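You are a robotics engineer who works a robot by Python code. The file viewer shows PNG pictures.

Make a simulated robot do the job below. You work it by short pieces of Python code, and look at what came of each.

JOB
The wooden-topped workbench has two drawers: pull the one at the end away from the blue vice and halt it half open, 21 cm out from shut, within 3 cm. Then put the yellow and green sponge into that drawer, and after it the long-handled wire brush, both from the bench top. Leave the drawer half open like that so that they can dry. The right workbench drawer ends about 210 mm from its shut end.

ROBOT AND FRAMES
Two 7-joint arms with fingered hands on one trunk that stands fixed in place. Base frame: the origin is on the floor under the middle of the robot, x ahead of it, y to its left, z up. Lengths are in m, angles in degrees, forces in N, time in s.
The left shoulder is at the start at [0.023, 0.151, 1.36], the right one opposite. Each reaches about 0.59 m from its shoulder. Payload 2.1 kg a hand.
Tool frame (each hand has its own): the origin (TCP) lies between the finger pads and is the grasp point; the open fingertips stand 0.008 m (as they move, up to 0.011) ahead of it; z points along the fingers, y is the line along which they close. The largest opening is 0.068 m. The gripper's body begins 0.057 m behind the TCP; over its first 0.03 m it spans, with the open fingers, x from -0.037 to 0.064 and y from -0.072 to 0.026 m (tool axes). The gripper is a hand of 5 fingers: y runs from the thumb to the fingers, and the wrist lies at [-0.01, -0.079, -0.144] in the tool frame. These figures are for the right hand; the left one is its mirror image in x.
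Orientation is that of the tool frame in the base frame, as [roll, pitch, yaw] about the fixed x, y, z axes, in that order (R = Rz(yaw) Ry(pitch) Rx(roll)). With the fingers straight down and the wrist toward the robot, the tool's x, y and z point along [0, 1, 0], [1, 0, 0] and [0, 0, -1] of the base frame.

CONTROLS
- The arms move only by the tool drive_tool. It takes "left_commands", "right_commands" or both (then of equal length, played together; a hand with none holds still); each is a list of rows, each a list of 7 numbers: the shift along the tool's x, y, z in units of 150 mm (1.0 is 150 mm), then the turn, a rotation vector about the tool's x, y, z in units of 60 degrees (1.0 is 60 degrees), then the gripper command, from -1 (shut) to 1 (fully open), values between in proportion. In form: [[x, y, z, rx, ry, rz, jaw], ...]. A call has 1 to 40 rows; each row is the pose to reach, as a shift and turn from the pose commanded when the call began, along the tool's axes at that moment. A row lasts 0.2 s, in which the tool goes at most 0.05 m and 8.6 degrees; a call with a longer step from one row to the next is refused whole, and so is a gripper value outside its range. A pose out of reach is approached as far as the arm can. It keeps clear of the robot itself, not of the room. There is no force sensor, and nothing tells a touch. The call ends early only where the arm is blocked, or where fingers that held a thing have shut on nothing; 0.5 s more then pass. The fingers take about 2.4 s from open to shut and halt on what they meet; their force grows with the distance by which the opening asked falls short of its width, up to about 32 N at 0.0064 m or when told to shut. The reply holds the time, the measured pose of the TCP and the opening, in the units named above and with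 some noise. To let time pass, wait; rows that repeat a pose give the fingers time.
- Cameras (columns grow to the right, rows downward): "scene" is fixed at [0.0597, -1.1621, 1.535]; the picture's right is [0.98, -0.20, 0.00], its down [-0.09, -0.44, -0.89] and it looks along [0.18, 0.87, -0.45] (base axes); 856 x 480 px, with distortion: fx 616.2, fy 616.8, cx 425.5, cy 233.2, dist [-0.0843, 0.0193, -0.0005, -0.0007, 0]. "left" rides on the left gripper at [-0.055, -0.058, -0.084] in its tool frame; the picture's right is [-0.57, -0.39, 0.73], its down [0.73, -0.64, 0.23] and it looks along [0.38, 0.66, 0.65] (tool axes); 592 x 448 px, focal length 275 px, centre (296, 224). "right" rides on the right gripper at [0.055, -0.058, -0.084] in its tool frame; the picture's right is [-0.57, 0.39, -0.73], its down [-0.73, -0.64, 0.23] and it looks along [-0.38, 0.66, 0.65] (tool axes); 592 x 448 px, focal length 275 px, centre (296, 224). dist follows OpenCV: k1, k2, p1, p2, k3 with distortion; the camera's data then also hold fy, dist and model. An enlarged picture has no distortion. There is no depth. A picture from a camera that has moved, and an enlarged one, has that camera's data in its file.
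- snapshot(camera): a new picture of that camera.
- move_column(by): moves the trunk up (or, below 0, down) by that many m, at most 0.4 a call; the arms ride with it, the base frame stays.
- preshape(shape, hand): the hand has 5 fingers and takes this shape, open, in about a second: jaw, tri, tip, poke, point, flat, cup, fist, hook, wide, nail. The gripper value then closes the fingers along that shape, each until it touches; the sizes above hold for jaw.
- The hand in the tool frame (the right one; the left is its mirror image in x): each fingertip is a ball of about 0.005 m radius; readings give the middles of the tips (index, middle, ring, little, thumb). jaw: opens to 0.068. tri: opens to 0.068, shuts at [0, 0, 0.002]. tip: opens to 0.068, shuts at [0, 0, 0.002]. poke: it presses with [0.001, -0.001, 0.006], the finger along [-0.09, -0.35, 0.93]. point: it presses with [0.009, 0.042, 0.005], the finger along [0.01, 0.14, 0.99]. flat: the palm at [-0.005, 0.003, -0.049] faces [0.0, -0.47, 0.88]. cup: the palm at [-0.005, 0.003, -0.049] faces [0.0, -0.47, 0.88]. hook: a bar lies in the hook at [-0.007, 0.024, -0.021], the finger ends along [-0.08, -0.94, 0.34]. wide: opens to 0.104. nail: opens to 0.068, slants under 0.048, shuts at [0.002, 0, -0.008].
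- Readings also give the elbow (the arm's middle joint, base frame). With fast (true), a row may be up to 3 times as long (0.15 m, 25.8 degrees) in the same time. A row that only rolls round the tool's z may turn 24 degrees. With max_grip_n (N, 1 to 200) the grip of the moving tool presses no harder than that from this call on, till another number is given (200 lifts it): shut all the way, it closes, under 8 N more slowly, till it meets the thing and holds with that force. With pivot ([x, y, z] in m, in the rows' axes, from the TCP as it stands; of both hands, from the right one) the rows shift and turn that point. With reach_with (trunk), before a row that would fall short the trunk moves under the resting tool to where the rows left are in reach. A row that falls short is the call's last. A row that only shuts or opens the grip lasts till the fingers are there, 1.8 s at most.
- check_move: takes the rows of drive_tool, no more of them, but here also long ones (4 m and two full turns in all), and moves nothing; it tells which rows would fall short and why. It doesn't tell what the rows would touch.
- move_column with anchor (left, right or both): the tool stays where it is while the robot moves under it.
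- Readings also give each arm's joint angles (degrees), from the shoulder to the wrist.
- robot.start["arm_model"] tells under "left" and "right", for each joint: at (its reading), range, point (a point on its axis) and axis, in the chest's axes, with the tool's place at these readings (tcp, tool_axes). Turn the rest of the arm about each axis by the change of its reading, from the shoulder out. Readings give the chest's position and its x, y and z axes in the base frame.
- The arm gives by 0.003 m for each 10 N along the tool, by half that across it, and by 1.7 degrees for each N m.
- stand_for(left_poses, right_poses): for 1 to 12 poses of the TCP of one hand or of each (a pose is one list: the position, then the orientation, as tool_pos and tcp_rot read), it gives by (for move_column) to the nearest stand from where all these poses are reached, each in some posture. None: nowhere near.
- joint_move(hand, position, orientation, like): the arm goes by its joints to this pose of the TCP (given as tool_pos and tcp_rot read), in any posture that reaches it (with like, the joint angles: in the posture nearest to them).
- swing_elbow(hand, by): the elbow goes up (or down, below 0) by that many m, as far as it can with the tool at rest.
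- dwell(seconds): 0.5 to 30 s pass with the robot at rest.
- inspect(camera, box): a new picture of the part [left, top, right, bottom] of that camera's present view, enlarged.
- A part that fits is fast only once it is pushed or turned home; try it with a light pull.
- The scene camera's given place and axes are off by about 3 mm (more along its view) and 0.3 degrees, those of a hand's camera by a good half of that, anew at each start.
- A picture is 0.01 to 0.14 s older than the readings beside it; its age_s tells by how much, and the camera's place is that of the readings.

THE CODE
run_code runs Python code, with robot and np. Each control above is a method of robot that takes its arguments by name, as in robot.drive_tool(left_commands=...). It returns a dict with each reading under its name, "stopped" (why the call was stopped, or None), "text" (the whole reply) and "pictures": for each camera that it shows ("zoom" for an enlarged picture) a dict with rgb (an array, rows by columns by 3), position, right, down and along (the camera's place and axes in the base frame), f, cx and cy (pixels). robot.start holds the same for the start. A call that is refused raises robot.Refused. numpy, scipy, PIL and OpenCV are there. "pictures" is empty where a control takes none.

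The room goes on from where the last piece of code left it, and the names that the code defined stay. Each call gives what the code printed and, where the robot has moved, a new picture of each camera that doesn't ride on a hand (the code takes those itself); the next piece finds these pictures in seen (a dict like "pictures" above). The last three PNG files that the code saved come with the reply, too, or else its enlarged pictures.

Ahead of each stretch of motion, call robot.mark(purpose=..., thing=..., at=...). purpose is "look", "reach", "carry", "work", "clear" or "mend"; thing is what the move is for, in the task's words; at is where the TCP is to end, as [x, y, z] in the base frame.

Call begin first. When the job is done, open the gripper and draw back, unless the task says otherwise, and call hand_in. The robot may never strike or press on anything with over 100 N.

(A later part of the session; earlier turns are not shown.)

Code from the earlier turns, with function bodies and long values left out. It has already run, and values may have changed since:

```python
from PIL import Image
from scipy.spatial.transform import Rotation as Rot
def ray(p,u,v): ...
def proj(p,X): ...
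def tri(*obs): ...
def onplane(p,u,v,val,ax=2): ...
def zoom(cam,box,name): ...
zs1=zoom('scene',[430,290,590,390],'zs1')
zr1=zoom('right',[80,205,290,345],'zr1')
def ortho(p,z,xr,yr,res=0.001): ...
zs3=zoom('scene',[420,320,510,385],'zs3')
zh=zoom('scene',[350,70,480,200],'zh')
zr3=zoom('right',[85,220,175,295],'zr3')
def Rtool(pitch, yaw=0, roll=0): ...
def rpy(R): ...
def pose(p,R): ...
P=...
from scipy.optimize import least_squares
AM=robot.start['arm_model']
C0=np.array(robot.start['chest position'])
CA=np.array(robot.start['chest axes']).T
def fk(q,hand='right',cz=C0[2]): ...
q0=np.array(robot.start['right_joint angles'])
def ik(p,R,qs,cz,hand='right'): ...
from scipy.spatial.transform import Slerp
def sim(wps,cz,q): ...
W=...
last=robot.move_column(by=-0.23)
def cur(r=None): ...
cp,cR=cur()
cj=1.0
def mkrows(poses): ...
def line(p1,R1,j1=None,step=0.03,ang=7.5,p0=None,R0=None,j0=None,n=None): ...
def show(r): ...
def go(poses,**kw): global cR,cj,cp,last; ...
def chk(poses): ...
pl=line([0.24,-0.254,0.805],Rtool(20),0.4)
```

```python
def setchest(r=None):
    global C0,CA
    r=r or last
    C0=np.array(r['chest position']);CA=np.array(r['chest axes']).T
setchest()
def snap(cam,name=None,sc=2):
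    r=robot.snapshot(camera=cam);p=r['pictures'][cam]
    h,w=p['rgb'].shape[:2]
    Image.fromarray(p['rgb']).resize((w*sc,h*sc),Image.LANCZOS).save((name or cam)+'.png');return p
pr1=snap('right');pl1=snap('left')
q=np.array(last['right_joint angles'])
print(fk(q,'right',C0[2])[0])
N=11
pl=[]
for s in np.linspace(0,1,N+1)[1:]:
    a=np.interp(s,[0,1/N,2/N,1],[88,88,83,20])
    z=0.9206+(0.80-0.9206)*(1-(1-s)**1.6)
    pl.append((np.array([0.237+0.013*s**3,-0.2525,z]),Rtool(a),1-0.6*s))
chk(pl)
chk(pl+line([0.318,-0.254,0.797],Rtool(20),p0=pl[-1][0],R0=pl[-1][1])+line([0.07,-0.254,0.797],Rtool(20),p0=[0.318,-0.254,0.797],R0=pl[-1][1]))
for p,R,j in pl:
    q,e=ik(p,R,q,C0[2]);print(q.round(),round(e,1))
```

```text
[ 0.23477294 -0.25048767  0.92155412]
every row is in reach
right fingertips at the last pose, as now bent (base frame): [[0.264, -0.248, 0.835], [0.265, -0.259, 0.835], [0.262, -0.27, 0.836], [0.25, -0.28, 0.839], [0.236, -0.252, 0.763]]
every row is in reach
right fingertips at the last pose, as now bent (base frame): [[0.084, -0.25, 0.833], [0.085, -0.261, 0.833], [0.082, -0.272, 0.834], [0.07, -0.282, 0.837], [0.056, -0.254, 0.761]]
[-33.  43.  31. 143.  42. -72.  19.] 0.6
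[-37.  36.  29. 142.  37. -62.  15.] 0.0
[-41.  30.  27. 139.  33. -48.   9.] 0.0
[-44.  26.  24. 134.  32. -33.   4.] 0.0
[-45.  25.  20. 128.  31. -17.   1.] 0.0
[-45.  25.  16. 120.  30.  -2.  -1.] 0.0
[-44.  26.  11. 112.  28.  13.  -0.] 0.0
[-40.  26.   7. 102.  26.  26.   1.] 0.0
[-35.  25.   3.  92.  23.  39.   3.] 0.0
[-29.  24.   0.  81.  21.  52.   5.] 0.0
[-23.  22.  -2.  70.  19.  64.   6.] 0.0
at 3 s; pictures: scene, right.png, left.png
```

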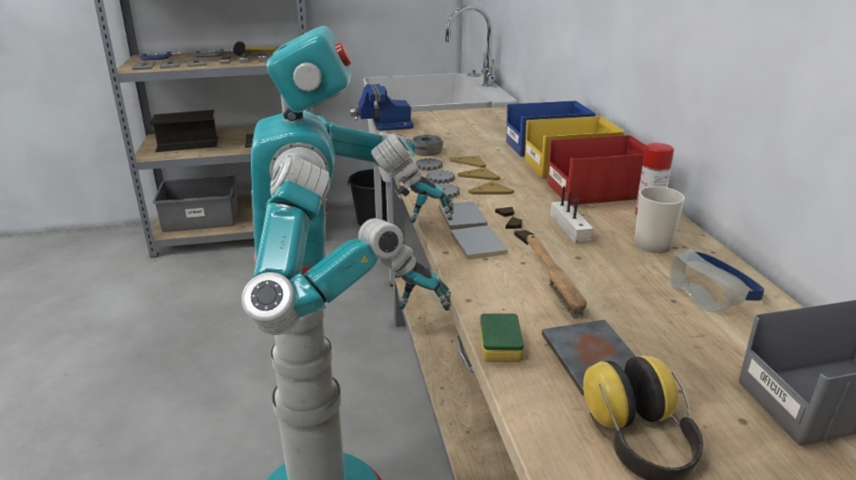

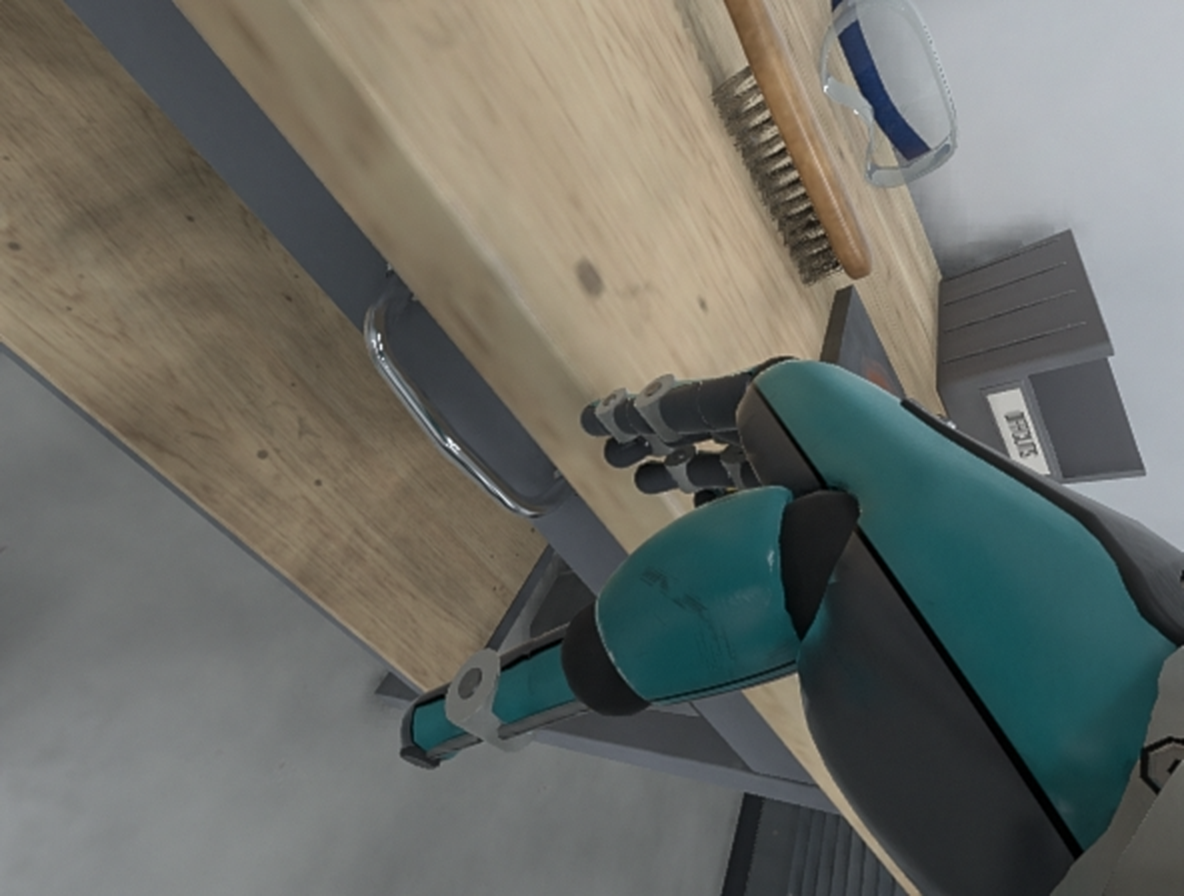

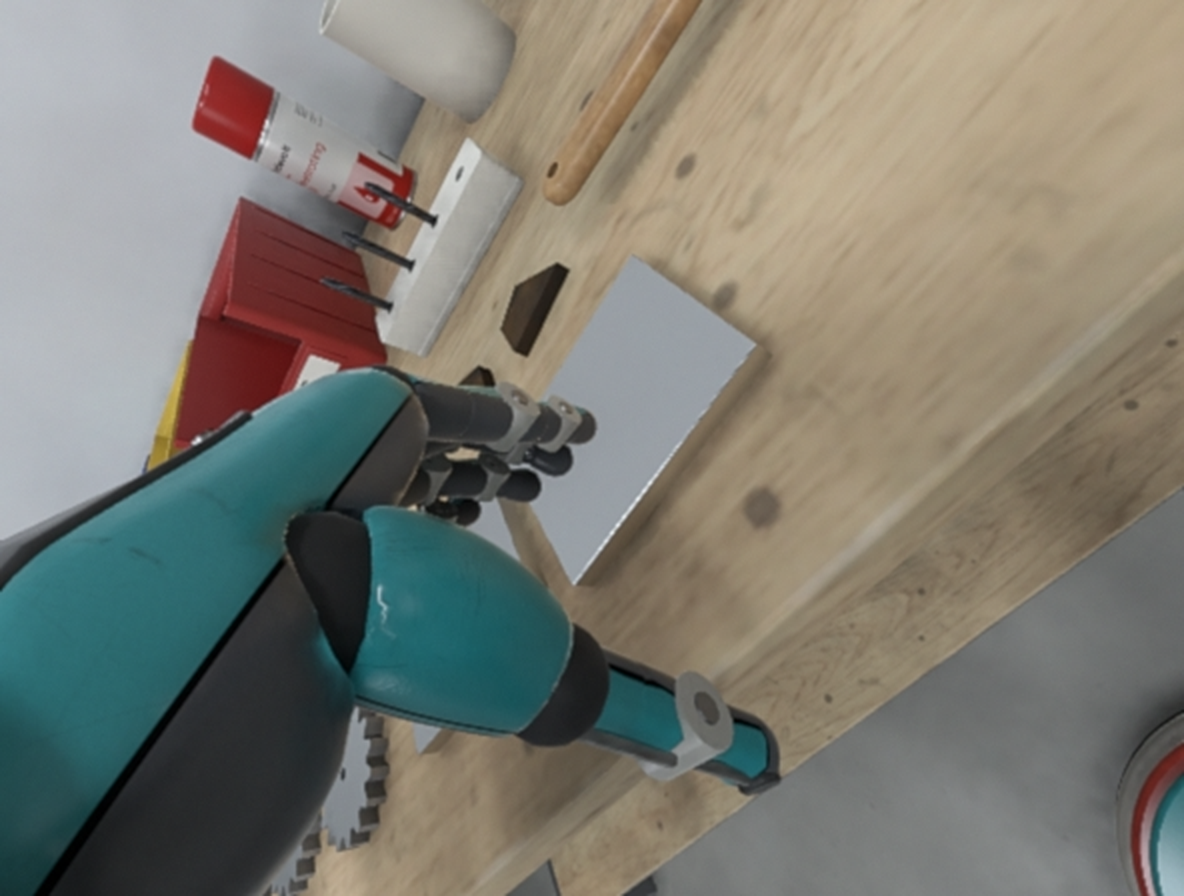

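```python
zr4=zoom('right',[150,120,320,270],'zr4')
zr4b=robot.inspect(camera='right',box=[320,0,480,160])['pictures']['zoom']
robot.mark(purpose='reach',thing='right workbench drawer handle',at=[0.318,-0.253,0.797])
go(pl)
pr2=snap('right')
```

```text
zr4 (448, 592, 3) {'f': 821.2, 'cx': 478.2, 'cy': 310.6}
{'stopped': None, 'time': 6.6, 'left_tool_pos': [0.2979, -0.0348, 0.9826], 'right_tool_pos': [0.2487, -0.252, 0.7997], 'right_tcp_rot': [110.2, 0.0, 90.0], 'right_opening': 0.0478, 'right_shape': 'jaw', 'right_fingertips': [[0.0043, 0.0276, 0.0033], [-0.0073, 0.0283, 0.0029], [-0.0178, 0.0294, 0.0003], [-0.0292, 0.0295, -0.0088], [0.0005, -0.0289, 0.002]], 'right_joint angles': [-23.4, 25.1, -6.3, 70.6, 24.3, 64.8, 2.9], 'right_elbow': [-0.034, -0.2402, 0.941], "right joints allow a turn about the tool's z of": [90.0, -310.0], 'chest position': [0.0203, -0.0015, 1.1287]}
cmd [ 0.25   -0.2525  0.8   ] [110.0, 0.0, 90.0] err [-0.0013  0.0005 -0.0003]
at 7 s; pictures: scene, zr4.png, right.png
```

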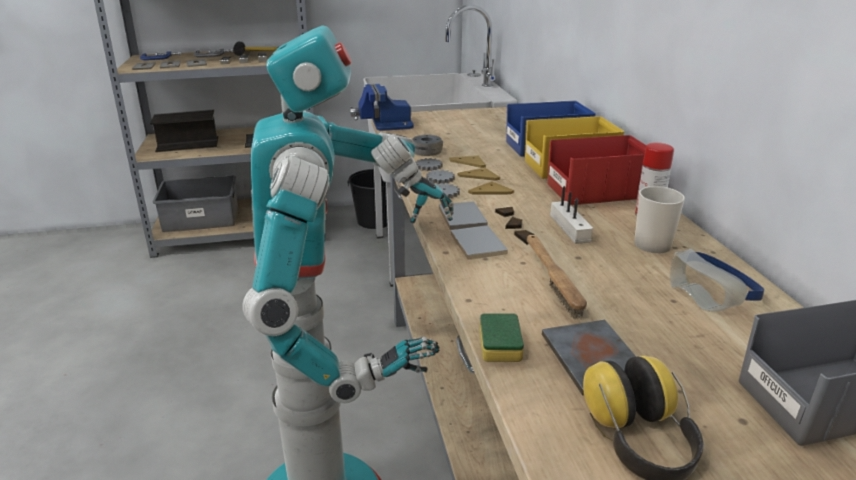

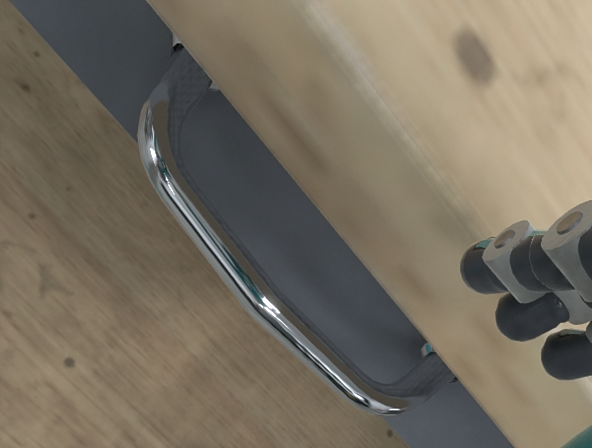

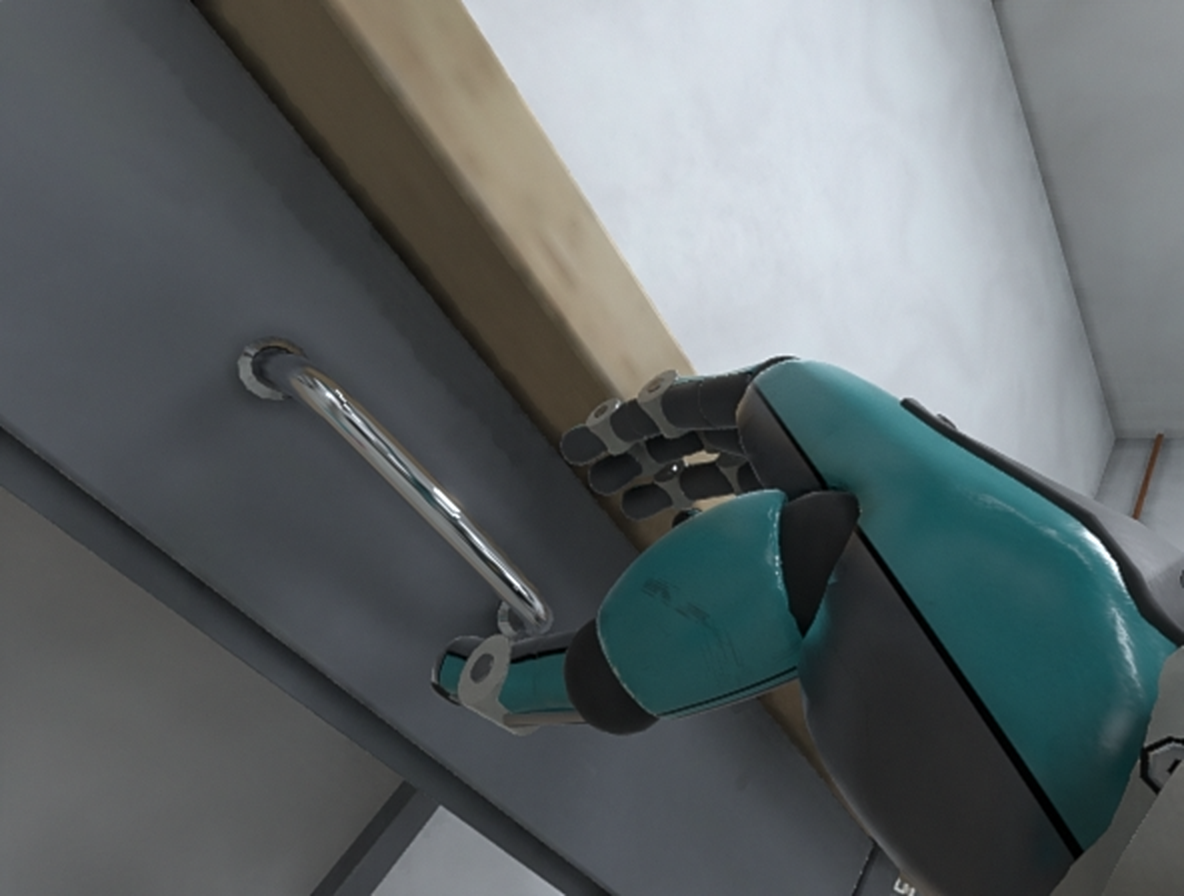

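```python
print('mid',tri((zr4,267,303),(pr2,447/2,512/2)), tri((zr4,267,303),(pr2,447/2,512/2),(zr3,297,248),(zs3,412,250)))
print('footL',tri((zr4,200,62),(pr2,270/2,368/2)))
print('footR',tri((zr4,443,360),(pr2,520/2,620/2)))
for x in(0.345,0.35):
    print('drawer bottom edge',onplane(pr2,0,428/2,x,0),onplane(pr2,600/2,885/2,x,0),'pr1',onplane(pr1,90/2,0,x,0),onplane(pr1,360/2,330/2,x,0))
    print('top',onplane(pr2,192/2,0,x,0),'right end',onplane(pr2,868/2,860/2,x,0))
print('underside edge',onplane(pr2,322/2,0,0.30,0),onplane(pr2,590/2,380/2,0.30,0), 'top',onplane(pr2,463/2,0,0.30,0))
zr5=zoom('right',[100,150,310,340],'zr5')
Image.fromarray(zr4b['rgb']).save('zr4b.png')
```

```text
mid (array([ 0.313 , -0.2518,  0.7986]), [0.0008, 0.0008]) (array([ 0.3161, -0.2531,  0.797 ]), [0.0019, 0.0024, 0.0007, 0.0027])
footL (array([ 0.353 , -0.1883,  0.7965]), [0.0005, 0.0005])
footR (array([ 0.3523, -0.3159,  0.7956]), [0.0017, 0.0017])
drawer bottom edge [ 0.345  -0.163   0.7395] [ 0.345  -0.4286  0.7406] pr1 [ 0.345  -0.0454  0.7674] [ 0.345  -0.1926  0.7549]
top [ 0.345  -0.0988  0.8522] right end [ 0.345  -0.6238  0.8416]
drawer bottom edge [ 0.35   -0.1621  0.7387] [ 0.35   -0.4344  0.7398] pr1 [ 0.35   -0.0406  0.7601] [ 0.35   -0.1924  0.7472]
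top [ 0.35   -0.0962  0.8542] right end [ 0.35   -0.6347  0.8433]
underside edge [ 0.3    -0.131   0.8608] [ 0.3    -0.2498  0.8587] top [ 0.3    -0.1438  0.8981]
zr5 (448, 592, 3) {'f': 648.3, 'cx': 510.6, 'cy': 174.5}
at 7 s; pictures: zr5.png, zr4b.png
```

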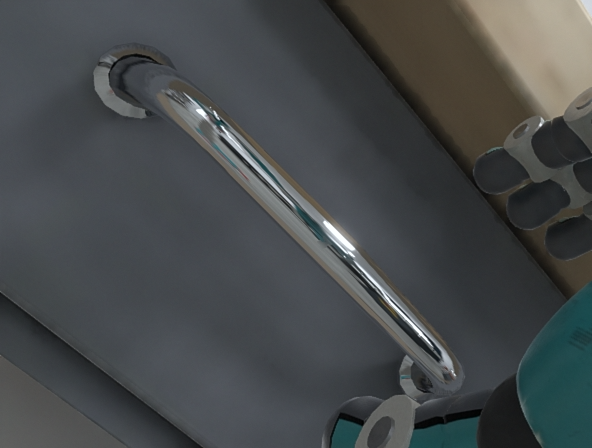

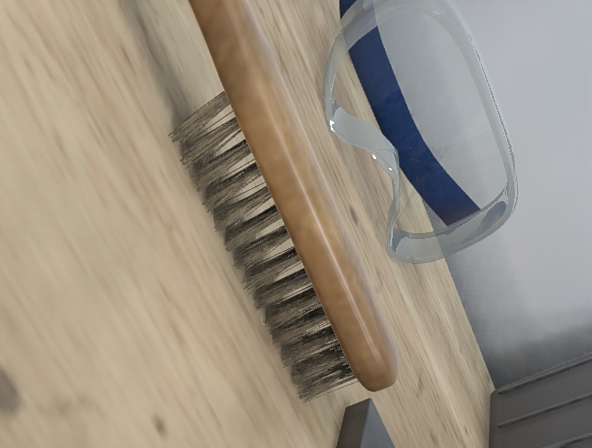

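```python
ps=seen['scene']
print('column front',onplane(ps,326,345,0,1),onplane(ps,331,365,0,1),'torso',onplane(ps,326,260,0,1))
robot.mark(purpose='reach',thing='right workbench drawer handle',at=[0.318,-0.250,0.797])
pl=line([0.318,-0.250,0.797],Rtool(20),0.1,step=0.018)
go(pl+[(pl[-1][0],pl[-1][1],-1)])
pr3=snap('right')
zs4=zoom('scene',[400,310,520,400],'zs4')
```

```text
column front [0.0636 0.     0.666 ] [0.0707 0.     0.6066] torso [ 0.0804 -0.      0.8884]
{'stopped': None, 'time': 10.1, 'left_tool_pos': [0.2987, -0.0356, 0.9831], 'right_tool_pos': [0.3216, -0.2505, 0.7938], 'right_tcp_rot': [110.3, 0.4, 90.2], 'right_opening': 0.0005, 'right_shape': 'jaw', 'right_fingertips': [[0.0038, 0.002, 0.0006], [-0.0071, -0.0014, 0.0004], [-0.0173, 0.0064, -0.0015], [-0.0288, 0.0095, -0.0071], [0.0012, -0.0027, -0.0008]], 'right_joint angles': [-6.8, 23.5, -9.7, 59.4, 22.4, 60.0, 4.4], 'right_elbow': [0.0232, -0.2348, 0.9252], "right joints allow a turn about the tool's z of": [70.0, -130.0], 'chest position': [0.0241, -0.002, 1.1273]}
cmd [ 0.318 -0.25   0.797] [110.0, 0.0, 90.0] err [ 0.0036 -0.0005 -0.0032]
zs4 (479, 856, 3) {'f': 3236.0, 'cx': 244.9, 'cy': -403.9}
at 10 s; pictures: scene, right.png, zs4.png
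```

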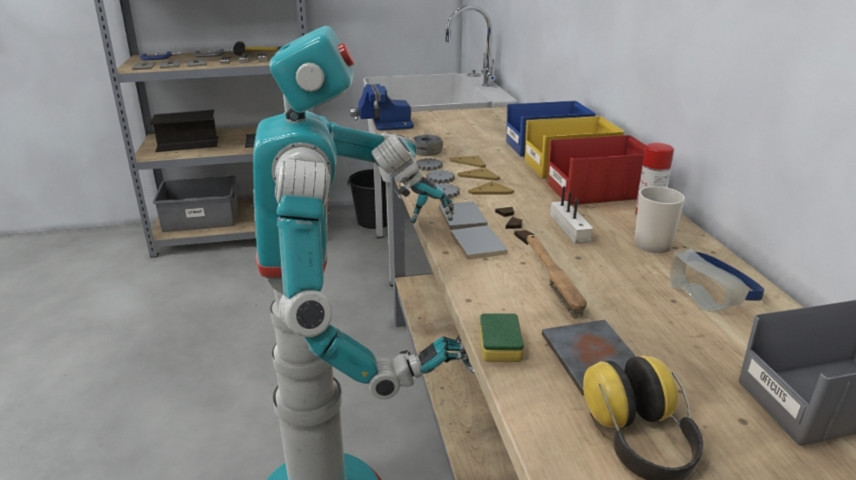

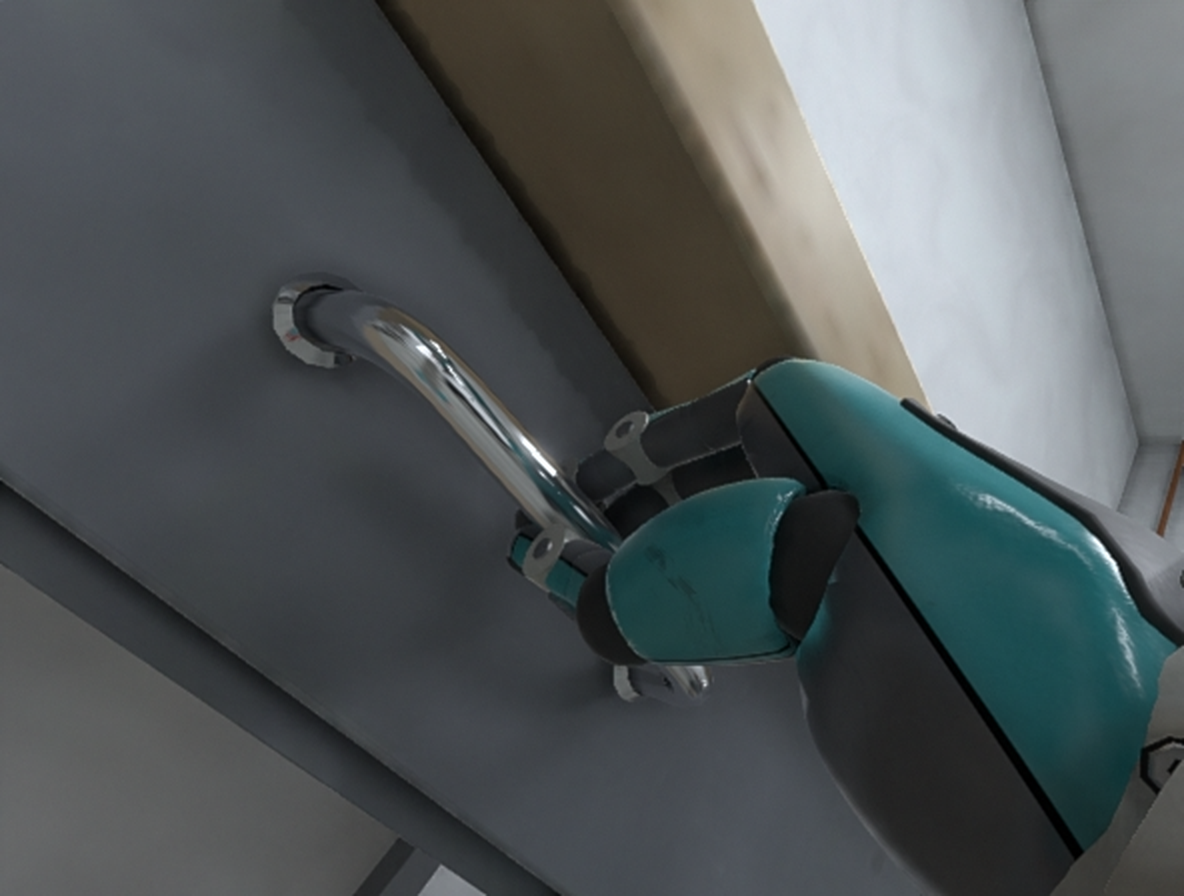

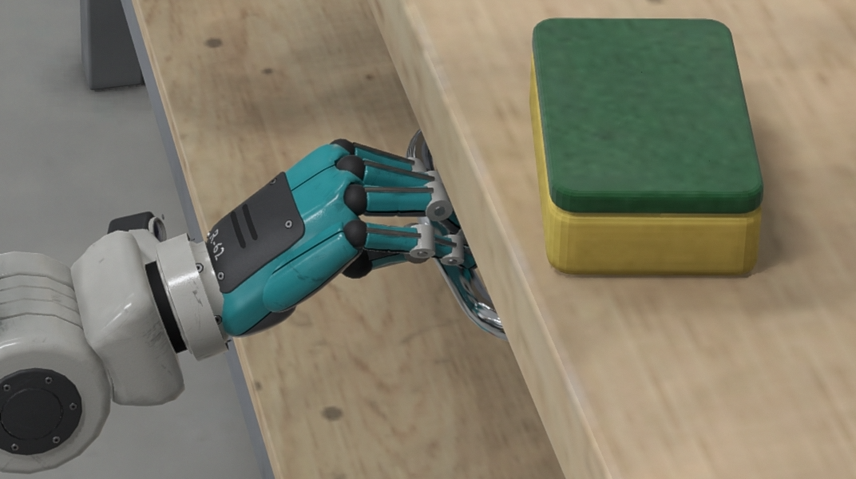

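```python
print('foot now',onplane(pr3,322/2,320/2,-0.1883,1),onplane(pr3,322/2,320/2,0.353,0),tri((zr4,200,62),(pr3,322/2,320/2)))
robot.mark(purpose='work',thing='right workbench drawer',at=[0.108,-0.250,0.796])
d=np.cumsum([.004,.008,.012,.016,.02,.022,.022,.022,.022,.02,.017,.013,.008,.004]);print(d[-1])
pl=[(np.array([0.318-x,-0.250,0.796]),Rtool(20),-1) for x in d]
go(pl)
pr4=snap('right');pl4=snap('left')
```

```text
foot now [ 0.349  -0.1883  0.7971] [ 0.353 -0.188  0.798] (array([ 0.3519, -0.1885,  0.7978]), [0.0004, 0.0004])
0.20999999999999996
{'stopped': None, 'time': 13.4, 'left_tool_pos': [0.2982, -0.0356, 0.9831], 'right_tool_pos': [0.1076, -0.2496, 0.7953], 'right_tcp_rot': [110.4, 0.2, 90.2], 'right_opening': 0.0, 'right_shape': 'jaw', 'right_fingertips': [[0.0046, 0.0013, 0.0013], [-0.0073, -0.0032, 0.0], [-0.0179, 0.0026, -0.0027], [-0.0292, 0.0073, -0.0071], [0.0001, -0.003, -0.0001]], 'right_joint angles': [-42.0, 21.7, -4.9, 63.3, 21.2, 89.8, 5.2], 'right_elbow': [-0.0928, -0.2304, 0.9687], "right joints allow a turn about the tool's z of": [130.0, -220.0], 'chest position': [0.0221, -0.003, 1.1285]}
cmd [ 0.108 -0.25   0.796] [110.0, 0.0, 90.0] err [-0.0004  0.0004 -0.0007]
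at 13 s; pictures: scene, right.png, left.png
```

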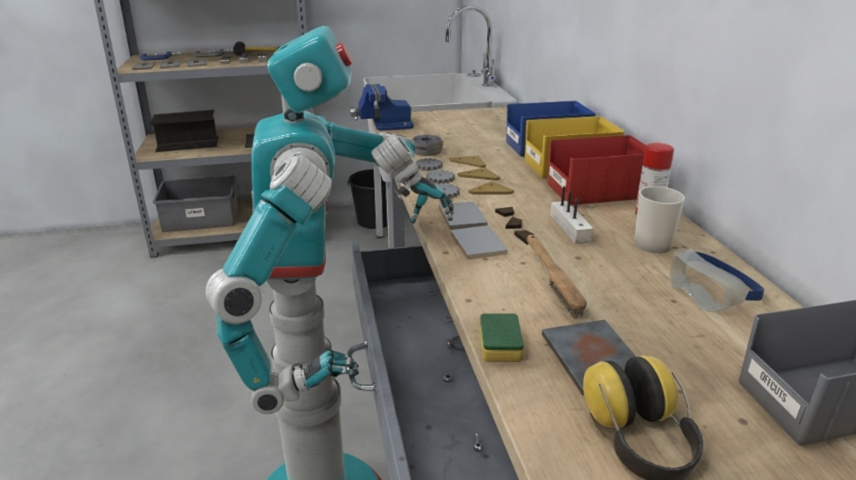

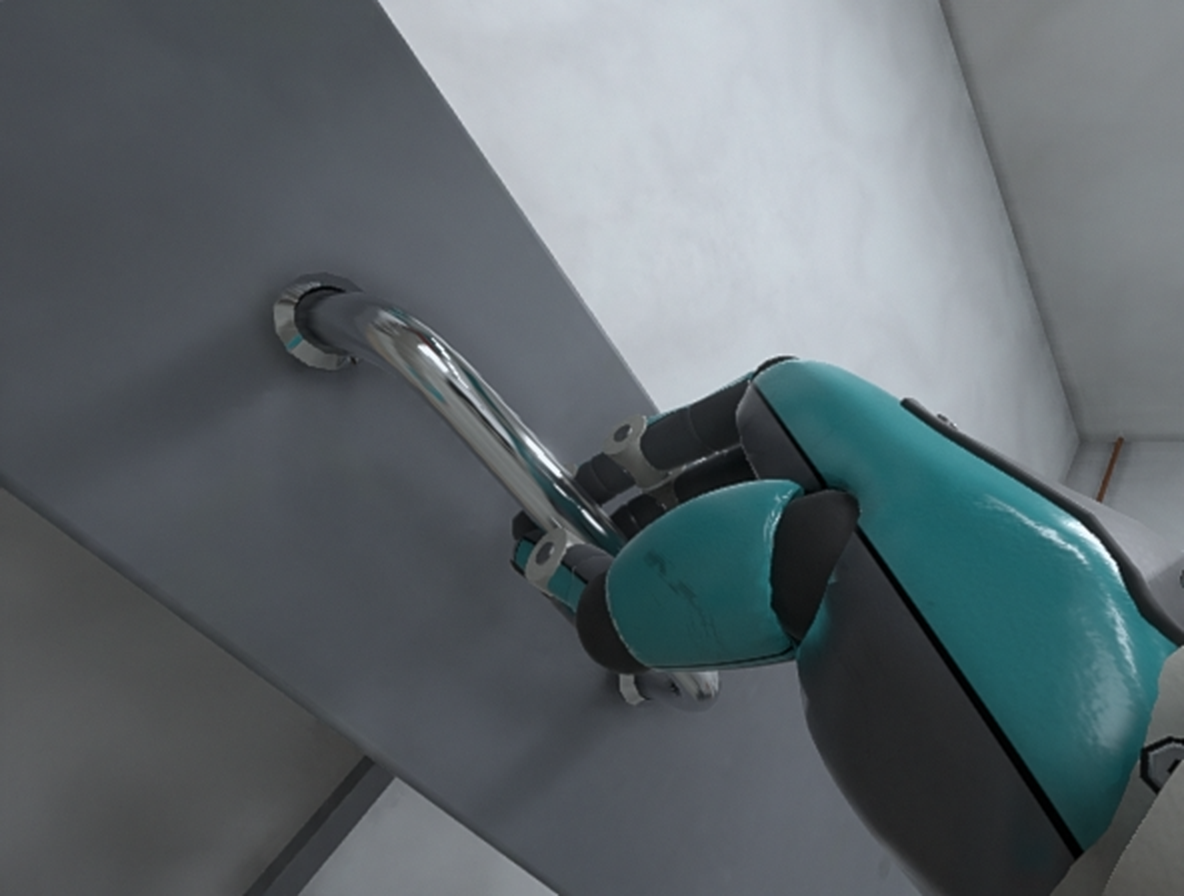

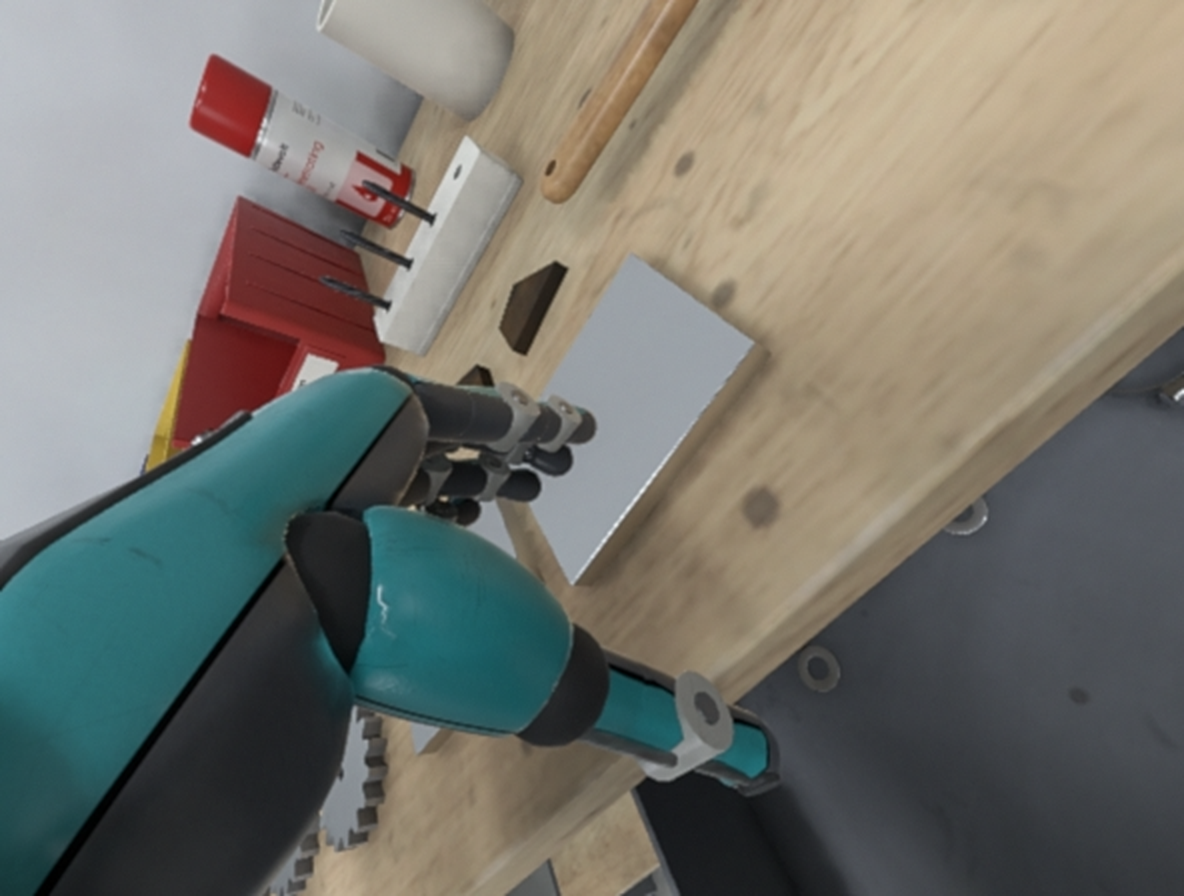

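```python
print('foot now',onplane(pr4,324/2,322/2,0.7978,2))
ps1=seen['scene']
zs5=zoom('scene',[340,230,500,360],'zs5')
zs6=zoom('scene',[340,330,540,480],'zs6')
Image.fromarray(np.vstack([ortho(p,0.75,(0.1,0.4),(-0.65,0.2),0.0007) for p in (ps1,pl4)]+[ortho(ps1,0.855,(0.1,0.4),(-0.65,0.2),0.0007)])).save('o1.png')
```

```text
foot now [ 0.141  -0.187   0.7978]
zs5 (479, 856, 3) {'f': 2260.7, 'cx': 448.1, 'cy': 11.8}
zs6 (479, 856, 3) {'f': 1917.7, 'cx': 381.5, 'cy': -301.7}
at 13 s; pictures: zs5.png, zs6.png, o1.png
```

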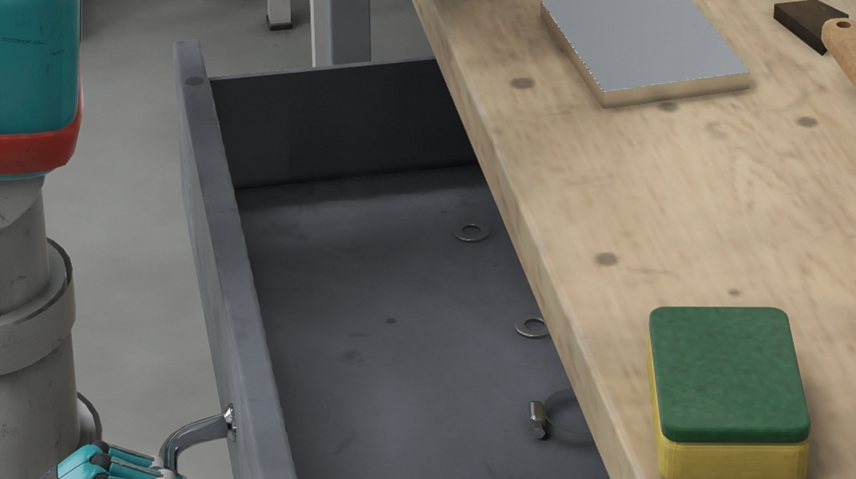

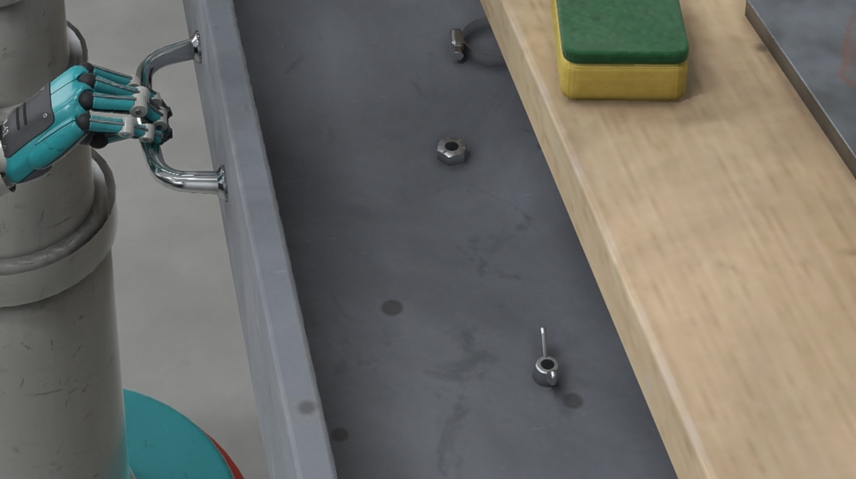

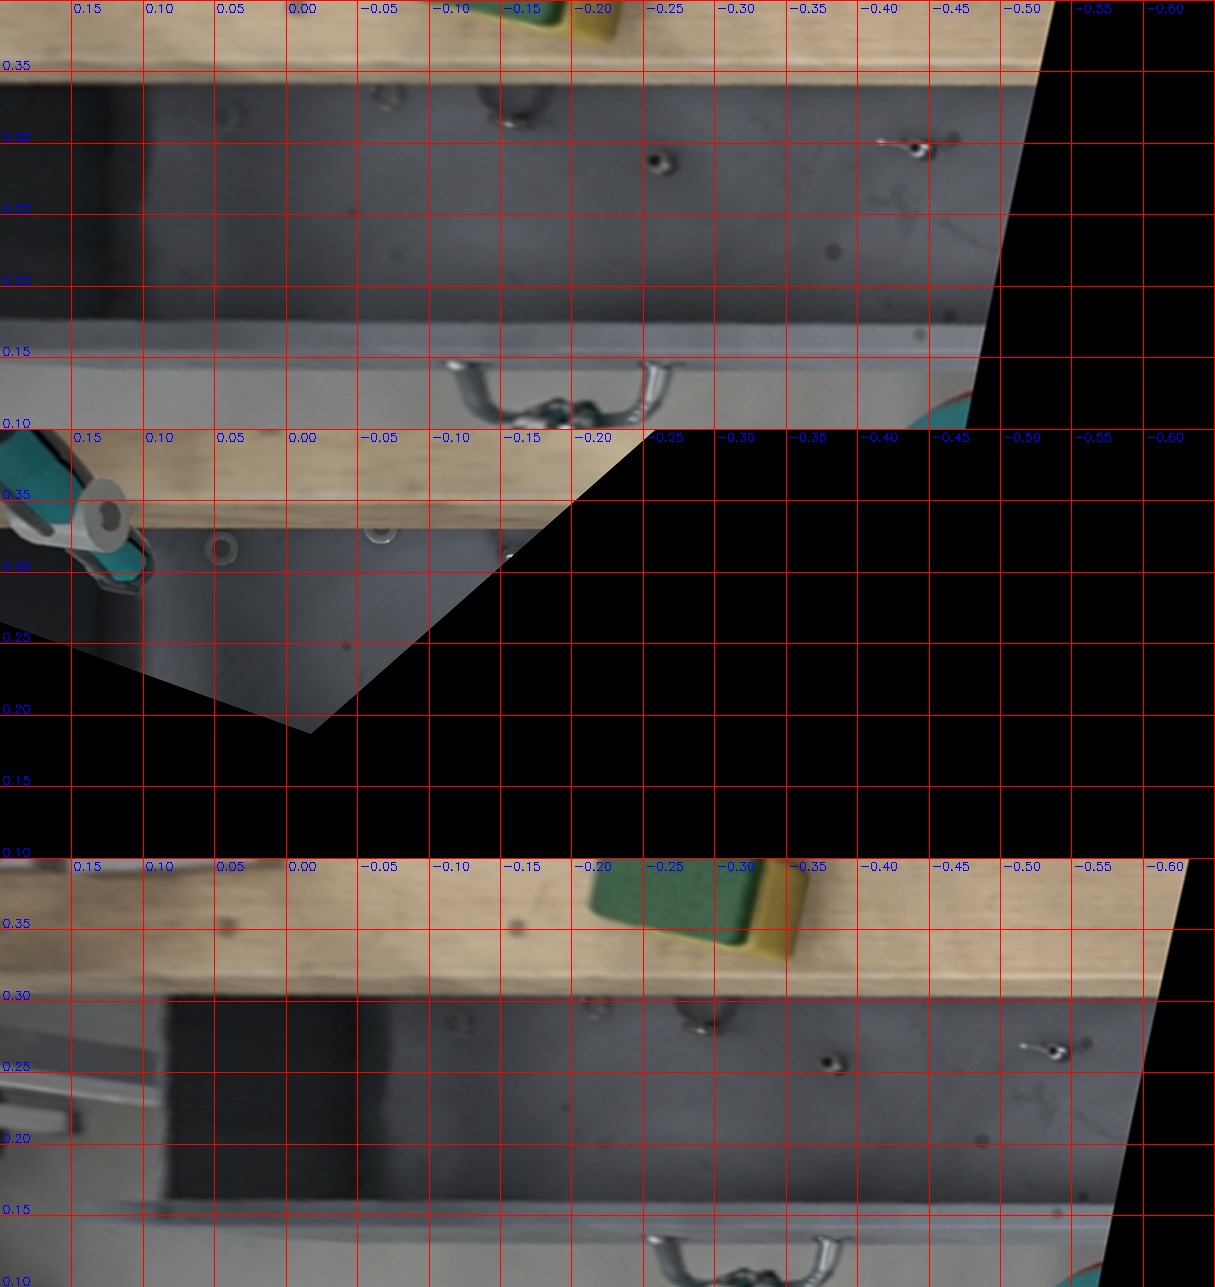

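```python
print('floor spot',tri((zs5,390,321),(pl4,1079/2,695/2)),'washer',tri((zs5,472,232),(pl4,819/2,669/2)))
# hand outline in the tool frame from the start picture
T0=np.array(robot.start['right_tool_pos']);R0=Rtool(90)
for uv in [(262,178),(272,220),(285,232),(313,236),(330,262),(355,268),(412,200),(400,150),(357,90),(298,95),(300,172),(515,295)]:
    print(uv,[(R0.T@(onplane(zh,*uv,T0[1]+dy,1)-T0)).round(3) for dy in(-0.01,-0.04)])
Image.fromarray(np.hstack([ortho(p,0.928,(0.29,0.42),(-0.44,-0.29),0.00025) for p in (zs1,zr1)])).save('o1.png')
```

```text
floor spot (array([ 0.2503, -0.042 ,  0.7459]), [0.0022, 0.0022]) washer (array([0.3198, 0.0474, 0.744 ]), [0.0027, 0.0027])
(262, 178) [array([-0.01 , -0.079, -0.109]), array([-0.04 , -0.082, -0.118])]
(272, 220) [array([-0.01 , -0.075, -0.091]), array([-0.04 , -0.079, -0.101])]
(285, 232) [array([-0.01 , -0.07 , -0.086]), array([-0.04 , -0.074, -0.096])]
(313, 236) [array([-0.01 , -0.058, -0.083]), array([-0.04 , -0.062, -0.093])]
(330, 262) [array([-0.01 , -0.052, -0.072]), array([-0.04 , -0.056, -0.082])]
(355, 268) [array([-0.01 , -0.041, -0.068]), array([-0.04 , -0.046, -0.079])]
(412, 200) [array([-0.01 , -0.016, -0.096]), array([-0.04 , -0.022, -0.106])]
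(400, 150) [array([-0.01 , -0.021, -0.118]), array([-0.04 , -0.026, -0.126])]
(357, 90) [array([-0.01 , -0.039, -0.144]), array([-0.04 , -0.043, -0.151])]
(298, 95) [array([-0.01 , -0.063, -0.143]), array([-0.04 , -0.067, -0.151])]
(300, 172) [array([-0.01 , -0.063, -0.111]), array([-0.04 , -0.067, -0.12 ])]
(515, 295) [array([-0.01 ,  0.028, -0.052]), array([-0.04 ,  0.021, -0.062])]
at 13 s; pictures: o1.png
```

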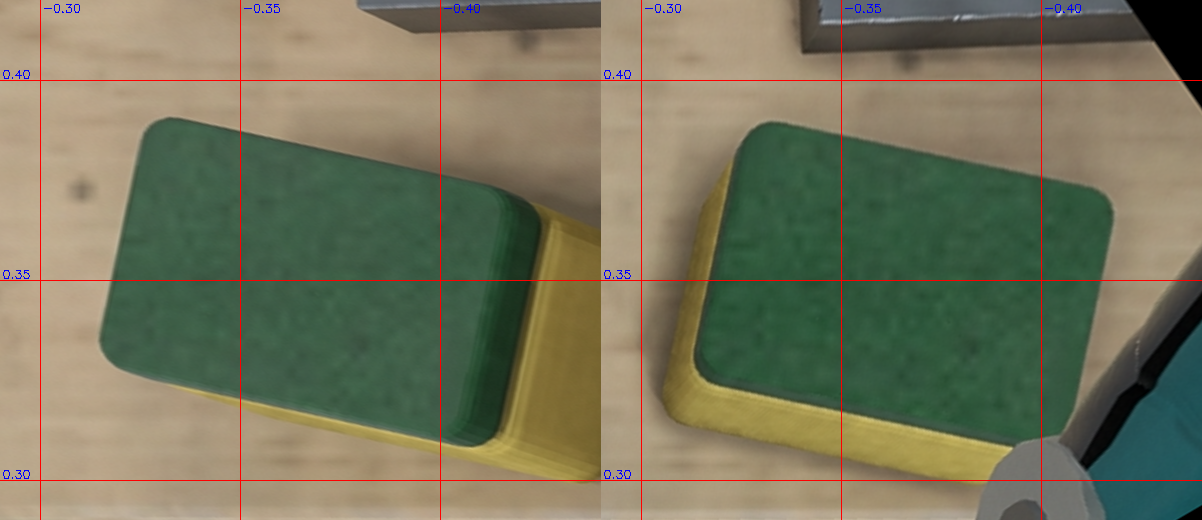

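```python
from scipy.interpolate import PchipInterpolator
setchest()
def spline(wps,step=0.035,ang=7.5,ease=True):
    # wps rows: x,y,z,pitch,yaw,jaw
    w=np.array(wps,float);dd=np.diff(w,axis=0)
    c=np.r_[0,np.cumsum(np.maximum(np.linalg.norm(dd[:,:3],axis=1)/step,np.hypot(dd[:,3],dd[:,4])/ang))]
    f=PchipInterpolator(c,w);t=np.linspace(0,c[-1],600);v=f(t);dd=np.diff(v,axis=0)
    cost=np.maximum(np.linalg.norm(dd[:,:3],axis=1)/step,np.hypot(dd[:,3],dd[:,4])/ang)
    if ease:
        s=np.cumsum(cost);cost=cost/np.clip(np.minimum(0.4+s*0.6,0.3+(s[-1]-s)*0.6),0,1)
    c2=np.r_[0,np.cumsum(cost)];n=int(np.ceil(c2[-1]))
    v=f(np.interp(np.linspace(0,c2[-1],n+1)[1:],c2,t))
    return [(a[:3],Rtool(a[3],a[4]),float(np.clip(a[5],-1,1))) for a in v]
BOX={'front':([0.141,-0.64,0.738],[0.159,0.14,0.856]),'bench':([0.299,-1.2,0.859],[0.9,1.2,0.898]),'handle':([0.096,-0.322,0.79],[0.141,-0.182,0.805]),'muffs':([0.40,-0.66,0.89],[0.58,-0.50,1.0])}
def spheres(p,R,q,op):
    h=op/2+0.005
    S=[([x,h,0.002],.006,'tip') for x in(0.004,-0.018)]+[([-0.028,h,-0.01],.006,'little'),([0,-h,0.002],.006,'thumb'),([0,-max(h,.02),-0.02],.008,'thumb2'),([0,-0.028,-0.05],.012,'thumb3')]
    S+=[([x,max(h,.022),-0.022],.008,'pip') for x in(0.008,-0.03)]+[([x,0.02,-0.05],.011,'mcp') for x in(0.008,-0.028)]
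    S+=[([-0.01,-0.036,-0.089],.032,'flange'),([-0.01,-0.055,-0.11],.038,'hous'),([-0.01,-0.079,-0.144],.04,'wrist'),([0.055,-0.06,-0.088],.02,'cam')]
    out=[(p+R@np.array(a),r,n) for a,r,n in S]
    pts=fk(q,'right',C0[2])[2]
    out+=[(pts[3]+(pts[5]-pts[3])*s,.045 if s==0 else .035,'fore%.1f'%s) for s in(0,.3,.6)]
    return out
def audit(pl,op,every=1):
    q=np.array(last['right_joint angles'])
    for i,(p,R,j) in enumerate(pl):
        q,e=ik(p,R,q,C0[2]);res={}
        for k,(lo,hi) in BOX.items():
            res[k]=min((round(float(np.linalg.norm(c-np.clip(c,lo,hi))-r),3),n) for c,r,n in spheres(p,R,q,op))
        if i%every==0 or i==len(pl)-1: print(i,p.round(3),q.round().astype(int),round(e,1),{k:v for k,v in res.items() if v[0]<0.05})
pl=spline([[0.108,-0.25,0.796,20,0,1],[0.075,-0.255,0.806,20,0,1],[0.07,-0.29,0.87,25,0,1],[0.11,-0.34,0.935,40,-3,1],[0.22,-0.366,0.965,65,-8,0.9],[0.335,-0.364,0.975,88,-11.5,0.8],[0.349,-0.364,0.96,90,-11.5,0.8]])
audit(pl,0.104);chk(pl)
```

```text
0 [ 0.09  -0.251  0.799] [-44  22  -5  62  22  93   6] 0.0 {'front': (0.024, 'tip'), 'handle': (0.041, 'tip')}
1 [ 0.073 -0.261  0.818] [-51  24  -2  68  23  93   7] 0.0 {'front': (0.043, 'tip'), 'handle': (0.043, 'thumb')}
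2 [ 0.07  -0.277  0.848] [-62  27   3  82  27  87   6] 0.0 {'handle': (0.04, 'thumb')}
3 [ 0.071 -0.295  0.877] [-65   9  31  92   3  75  31] 0.0 {'handle': (0.047, 'thumb')}
4 [ 0.081 -0.314  0.903] [-65   3  45 102  -8  65  47] 0.0 {}
5 [ 0.098 -0.332  0.926] [-65   2  53 112 -17  54  62] 0.0 {}
6 [ 0.122 -0.346  0.941] [-65   5  59 120 -29  41  79] 0.0 {}
7 [ 0.152 -0.356  0.952] [-65  12  62 127 -48  30 103] 0.0 {}
8 [ 0.184 -0.363  0.959] [-65  23  65 130 -79  26 141] 0.0 {}
9 [ 0.218 -0.366  0.965] [ -55   32   65  131 -106   40  171] 0.0 {}
10 [ 0.251 -0.366  0.969] [ -16   30   59  128 -122   78  171] 0.0 {}
11 [ 0.285 -0.365  0.972] [   5   32   48  122 -135   94  171] 0.0 {}
12 [ 0.319 -0.364  0.975] [  20   33   37  111 -145  101  171] 0.0 {}
13 [ 0.341 -0.364  0.971] [  28   34   30  103 -149  102  171] 0.0 {}
14 [ 0.349 -0.364  0.96 ] [  28   34   28   99 -150   99  171] 0.0 {}
every row is in reach
right fingertips at the last pose, as now bent (base frame): [[0.35, -0.36, 0.958], [0.343, -0.37, 0.959], [0.347, -0.382, 0.961], [0.35, -0.393, 0.966], [0.346, -0.363, 0.959]]
at 13 s; pictures: scene
```

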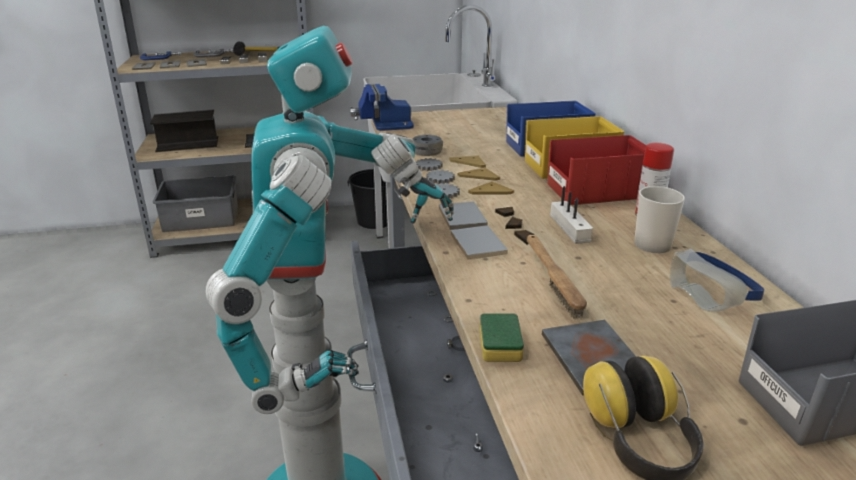

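```python
qa=np.array(last['right_joint angles'])
q1,_=ik(np.array([0.075,-0.255,0.806]),Rtool(21),qa,C0[2])
qe,e=ik(np.array([0.349,-0.364,0.96]),Rtool(90,-11.5),np.array([15,50,5,100,30,-90,10.]),C0[2]);print(q1.round(),qe.round(),e)
for p,a,yw,g in [([0.072,-0.29,0.87],35,0,[-58,40,0,100,30,55,5]),([0.10,-0.32,0.915],50,0,[-55,55,0,130,35,0,5]),([0.2,-0.35,0.95],70,-3,[-25,60,5,135,40,-55,10])]:
    q,e=ik(np.array(p),Rtool(a,yw),np.array(g,float),C0[2]);print(p,q.round(),round(e,1),fk(q,'right',C0[2])[2][3].round(3))
def probe(pl):
    # roll about the last joint's axis at the path's end to learn where that joint stands
    p,R,j=pl[-1];ax=R@np.array([0,0.616,0.7875]);w=p+R@np.array([-0.01,-0.079,-0.144])
    for sg in(1,-1):
        ex=[]
        for k in range(1,12):
            Q=Rot.from_rotvec(ax*np.radians(sg*20*k)).as_matrix();ex.append((w+Q@(p-w),Q@R,j))
        print(sg,len(pl),robot.check_move(right_commands=mkrows(pl+ex))['text'].split('\n')[0][:130])
probe(pl)
pl2=spline([[0.108,-0.25,0.796,20,0,1],[0.075,-0.255,0.806,22,0,1],[0.07,-0.28,0.87,38,0,1],[0.11,-0.31,0.92,55,0,1],[0.22,-0.345,0.955,75,-4,0.9],[0.335,-0.362,0.968,88,-11,0.8],[0.349,-0.364,0.955,90,-11.5,0.8]])
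audit(pl2,0.104);chk(pl2);probe(pl2)
```

```text
[-48.  22.  -4.  64.  22.  94.   6.] [ 19.  50.  18.  99.  45. -88.   5.] 0.0009554960085483405
[0.072, -0.29, 0.87] [-65.   2.  39. 100. -11.  65.  42.] 0.0 [-0.158 -0.174  1.032]
[0.1, -0.32, 0.915] [-65.  -1.  58. 121. -40.  48.  82.] 0.0 [-0.162 -0.17   1.038]
[0.2, -0.35, 0.95] [-45.  26.  66. 132.  77. -56. -19.] 0.0 [-0.098 -0.267  0.998]
1 15 right hand would fall short: row 16, 17, 18, 19, 20, 21, 22, 23, 24 (row 16: joint 5, 7 at its end (1 is at the shoulder); short b
-1 15 right hand would fall short: row 25, 26 (row 25: joint 5, 7 at its end (1 is at the shoulder); short by 0.003 m and 92.0 degrees; 
0 [ 0.09  -0.252  0.799] [-44  22  -4  63  22  92   6] 0.0 {'front': (0.023, 'tip'), 'handle': (0.041, 'tip')}
1 [ 0.073 -0.26   0.818] [-55  24  -2  74  24  87   5] 0.0 {'front': (0.038, 'tip'), 'handle': (0.046, 'thumb')}
2 [ 0.071 -0.27   0.847] [-65   9  24  92   2  70  24] 0.0 {'front': (0.048, 'tip'), 'handle': (0.048, 'thumb')}
3 [ 0.07  -0.281  0.873] [-65  -4  43 105 -20  62  50] 0.0 {}
4 [ 0.081 -0.294  0.896] [-65  -7  53 117 -34  55  69] 0.0 {}
5 [ 0.103 -0.306  0.915] [-65  -4  59 126 -48  46  89] 0.0 {}
6 [ 0.129 -0.319  0.93 ] [-65   5  63 133 -65  40 114] 0.0 {}
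7 [ 0.159 -0.329  0.941] [-65  16  65 136 -83  37 140] 0.0 {}
8 [ 0.19  -0.338  0.949] [ -61   28   66  136 -100   42  164] 0.0 {}
9 [ 0.221 -0.345  0.955] [ -34   31   63  133 -113   70  171] 0.0 {}
10 [ 0.254 -0.351  0.96 ] [ -10   32   54  128 -125   89  171] 0.0 {}
11 [ 0.286 -0.356  0.965] [   6   33   45  121 -136   97  171] 0.0 {}
12 [ 0.319 -0.36   0.968] [  19   33   36  111 -144  101  171] 0.0 {}
13 [ 0.341 -0.363  0.965] [  26   34   30  103 -149  100  171] 0.0 {}
14 [ 0.349 -0.364  0.955] [  27   34   28   99 -150   98  171] 0.0 {'bench': (0.049, 'thumb')}
every row is in reach
right fingertips at the last pose, as now bent (base frame): [[0.35, -0.36, 0.953], [0.343, -0.37, 0.954], [0.347, -0.382, 0.956], [0.35, -0.393, 0.961], [0.346, -0.363, 0.954]]
1 15 right hand would fall short: row 16, 17, 18, 19, 20, 21, 22, 23, 24 (row 16: joint 5, 7 at its end (1 is at the shoulder); short b
-1 15 every row is in reach
at 13 s; pictures: scene
```

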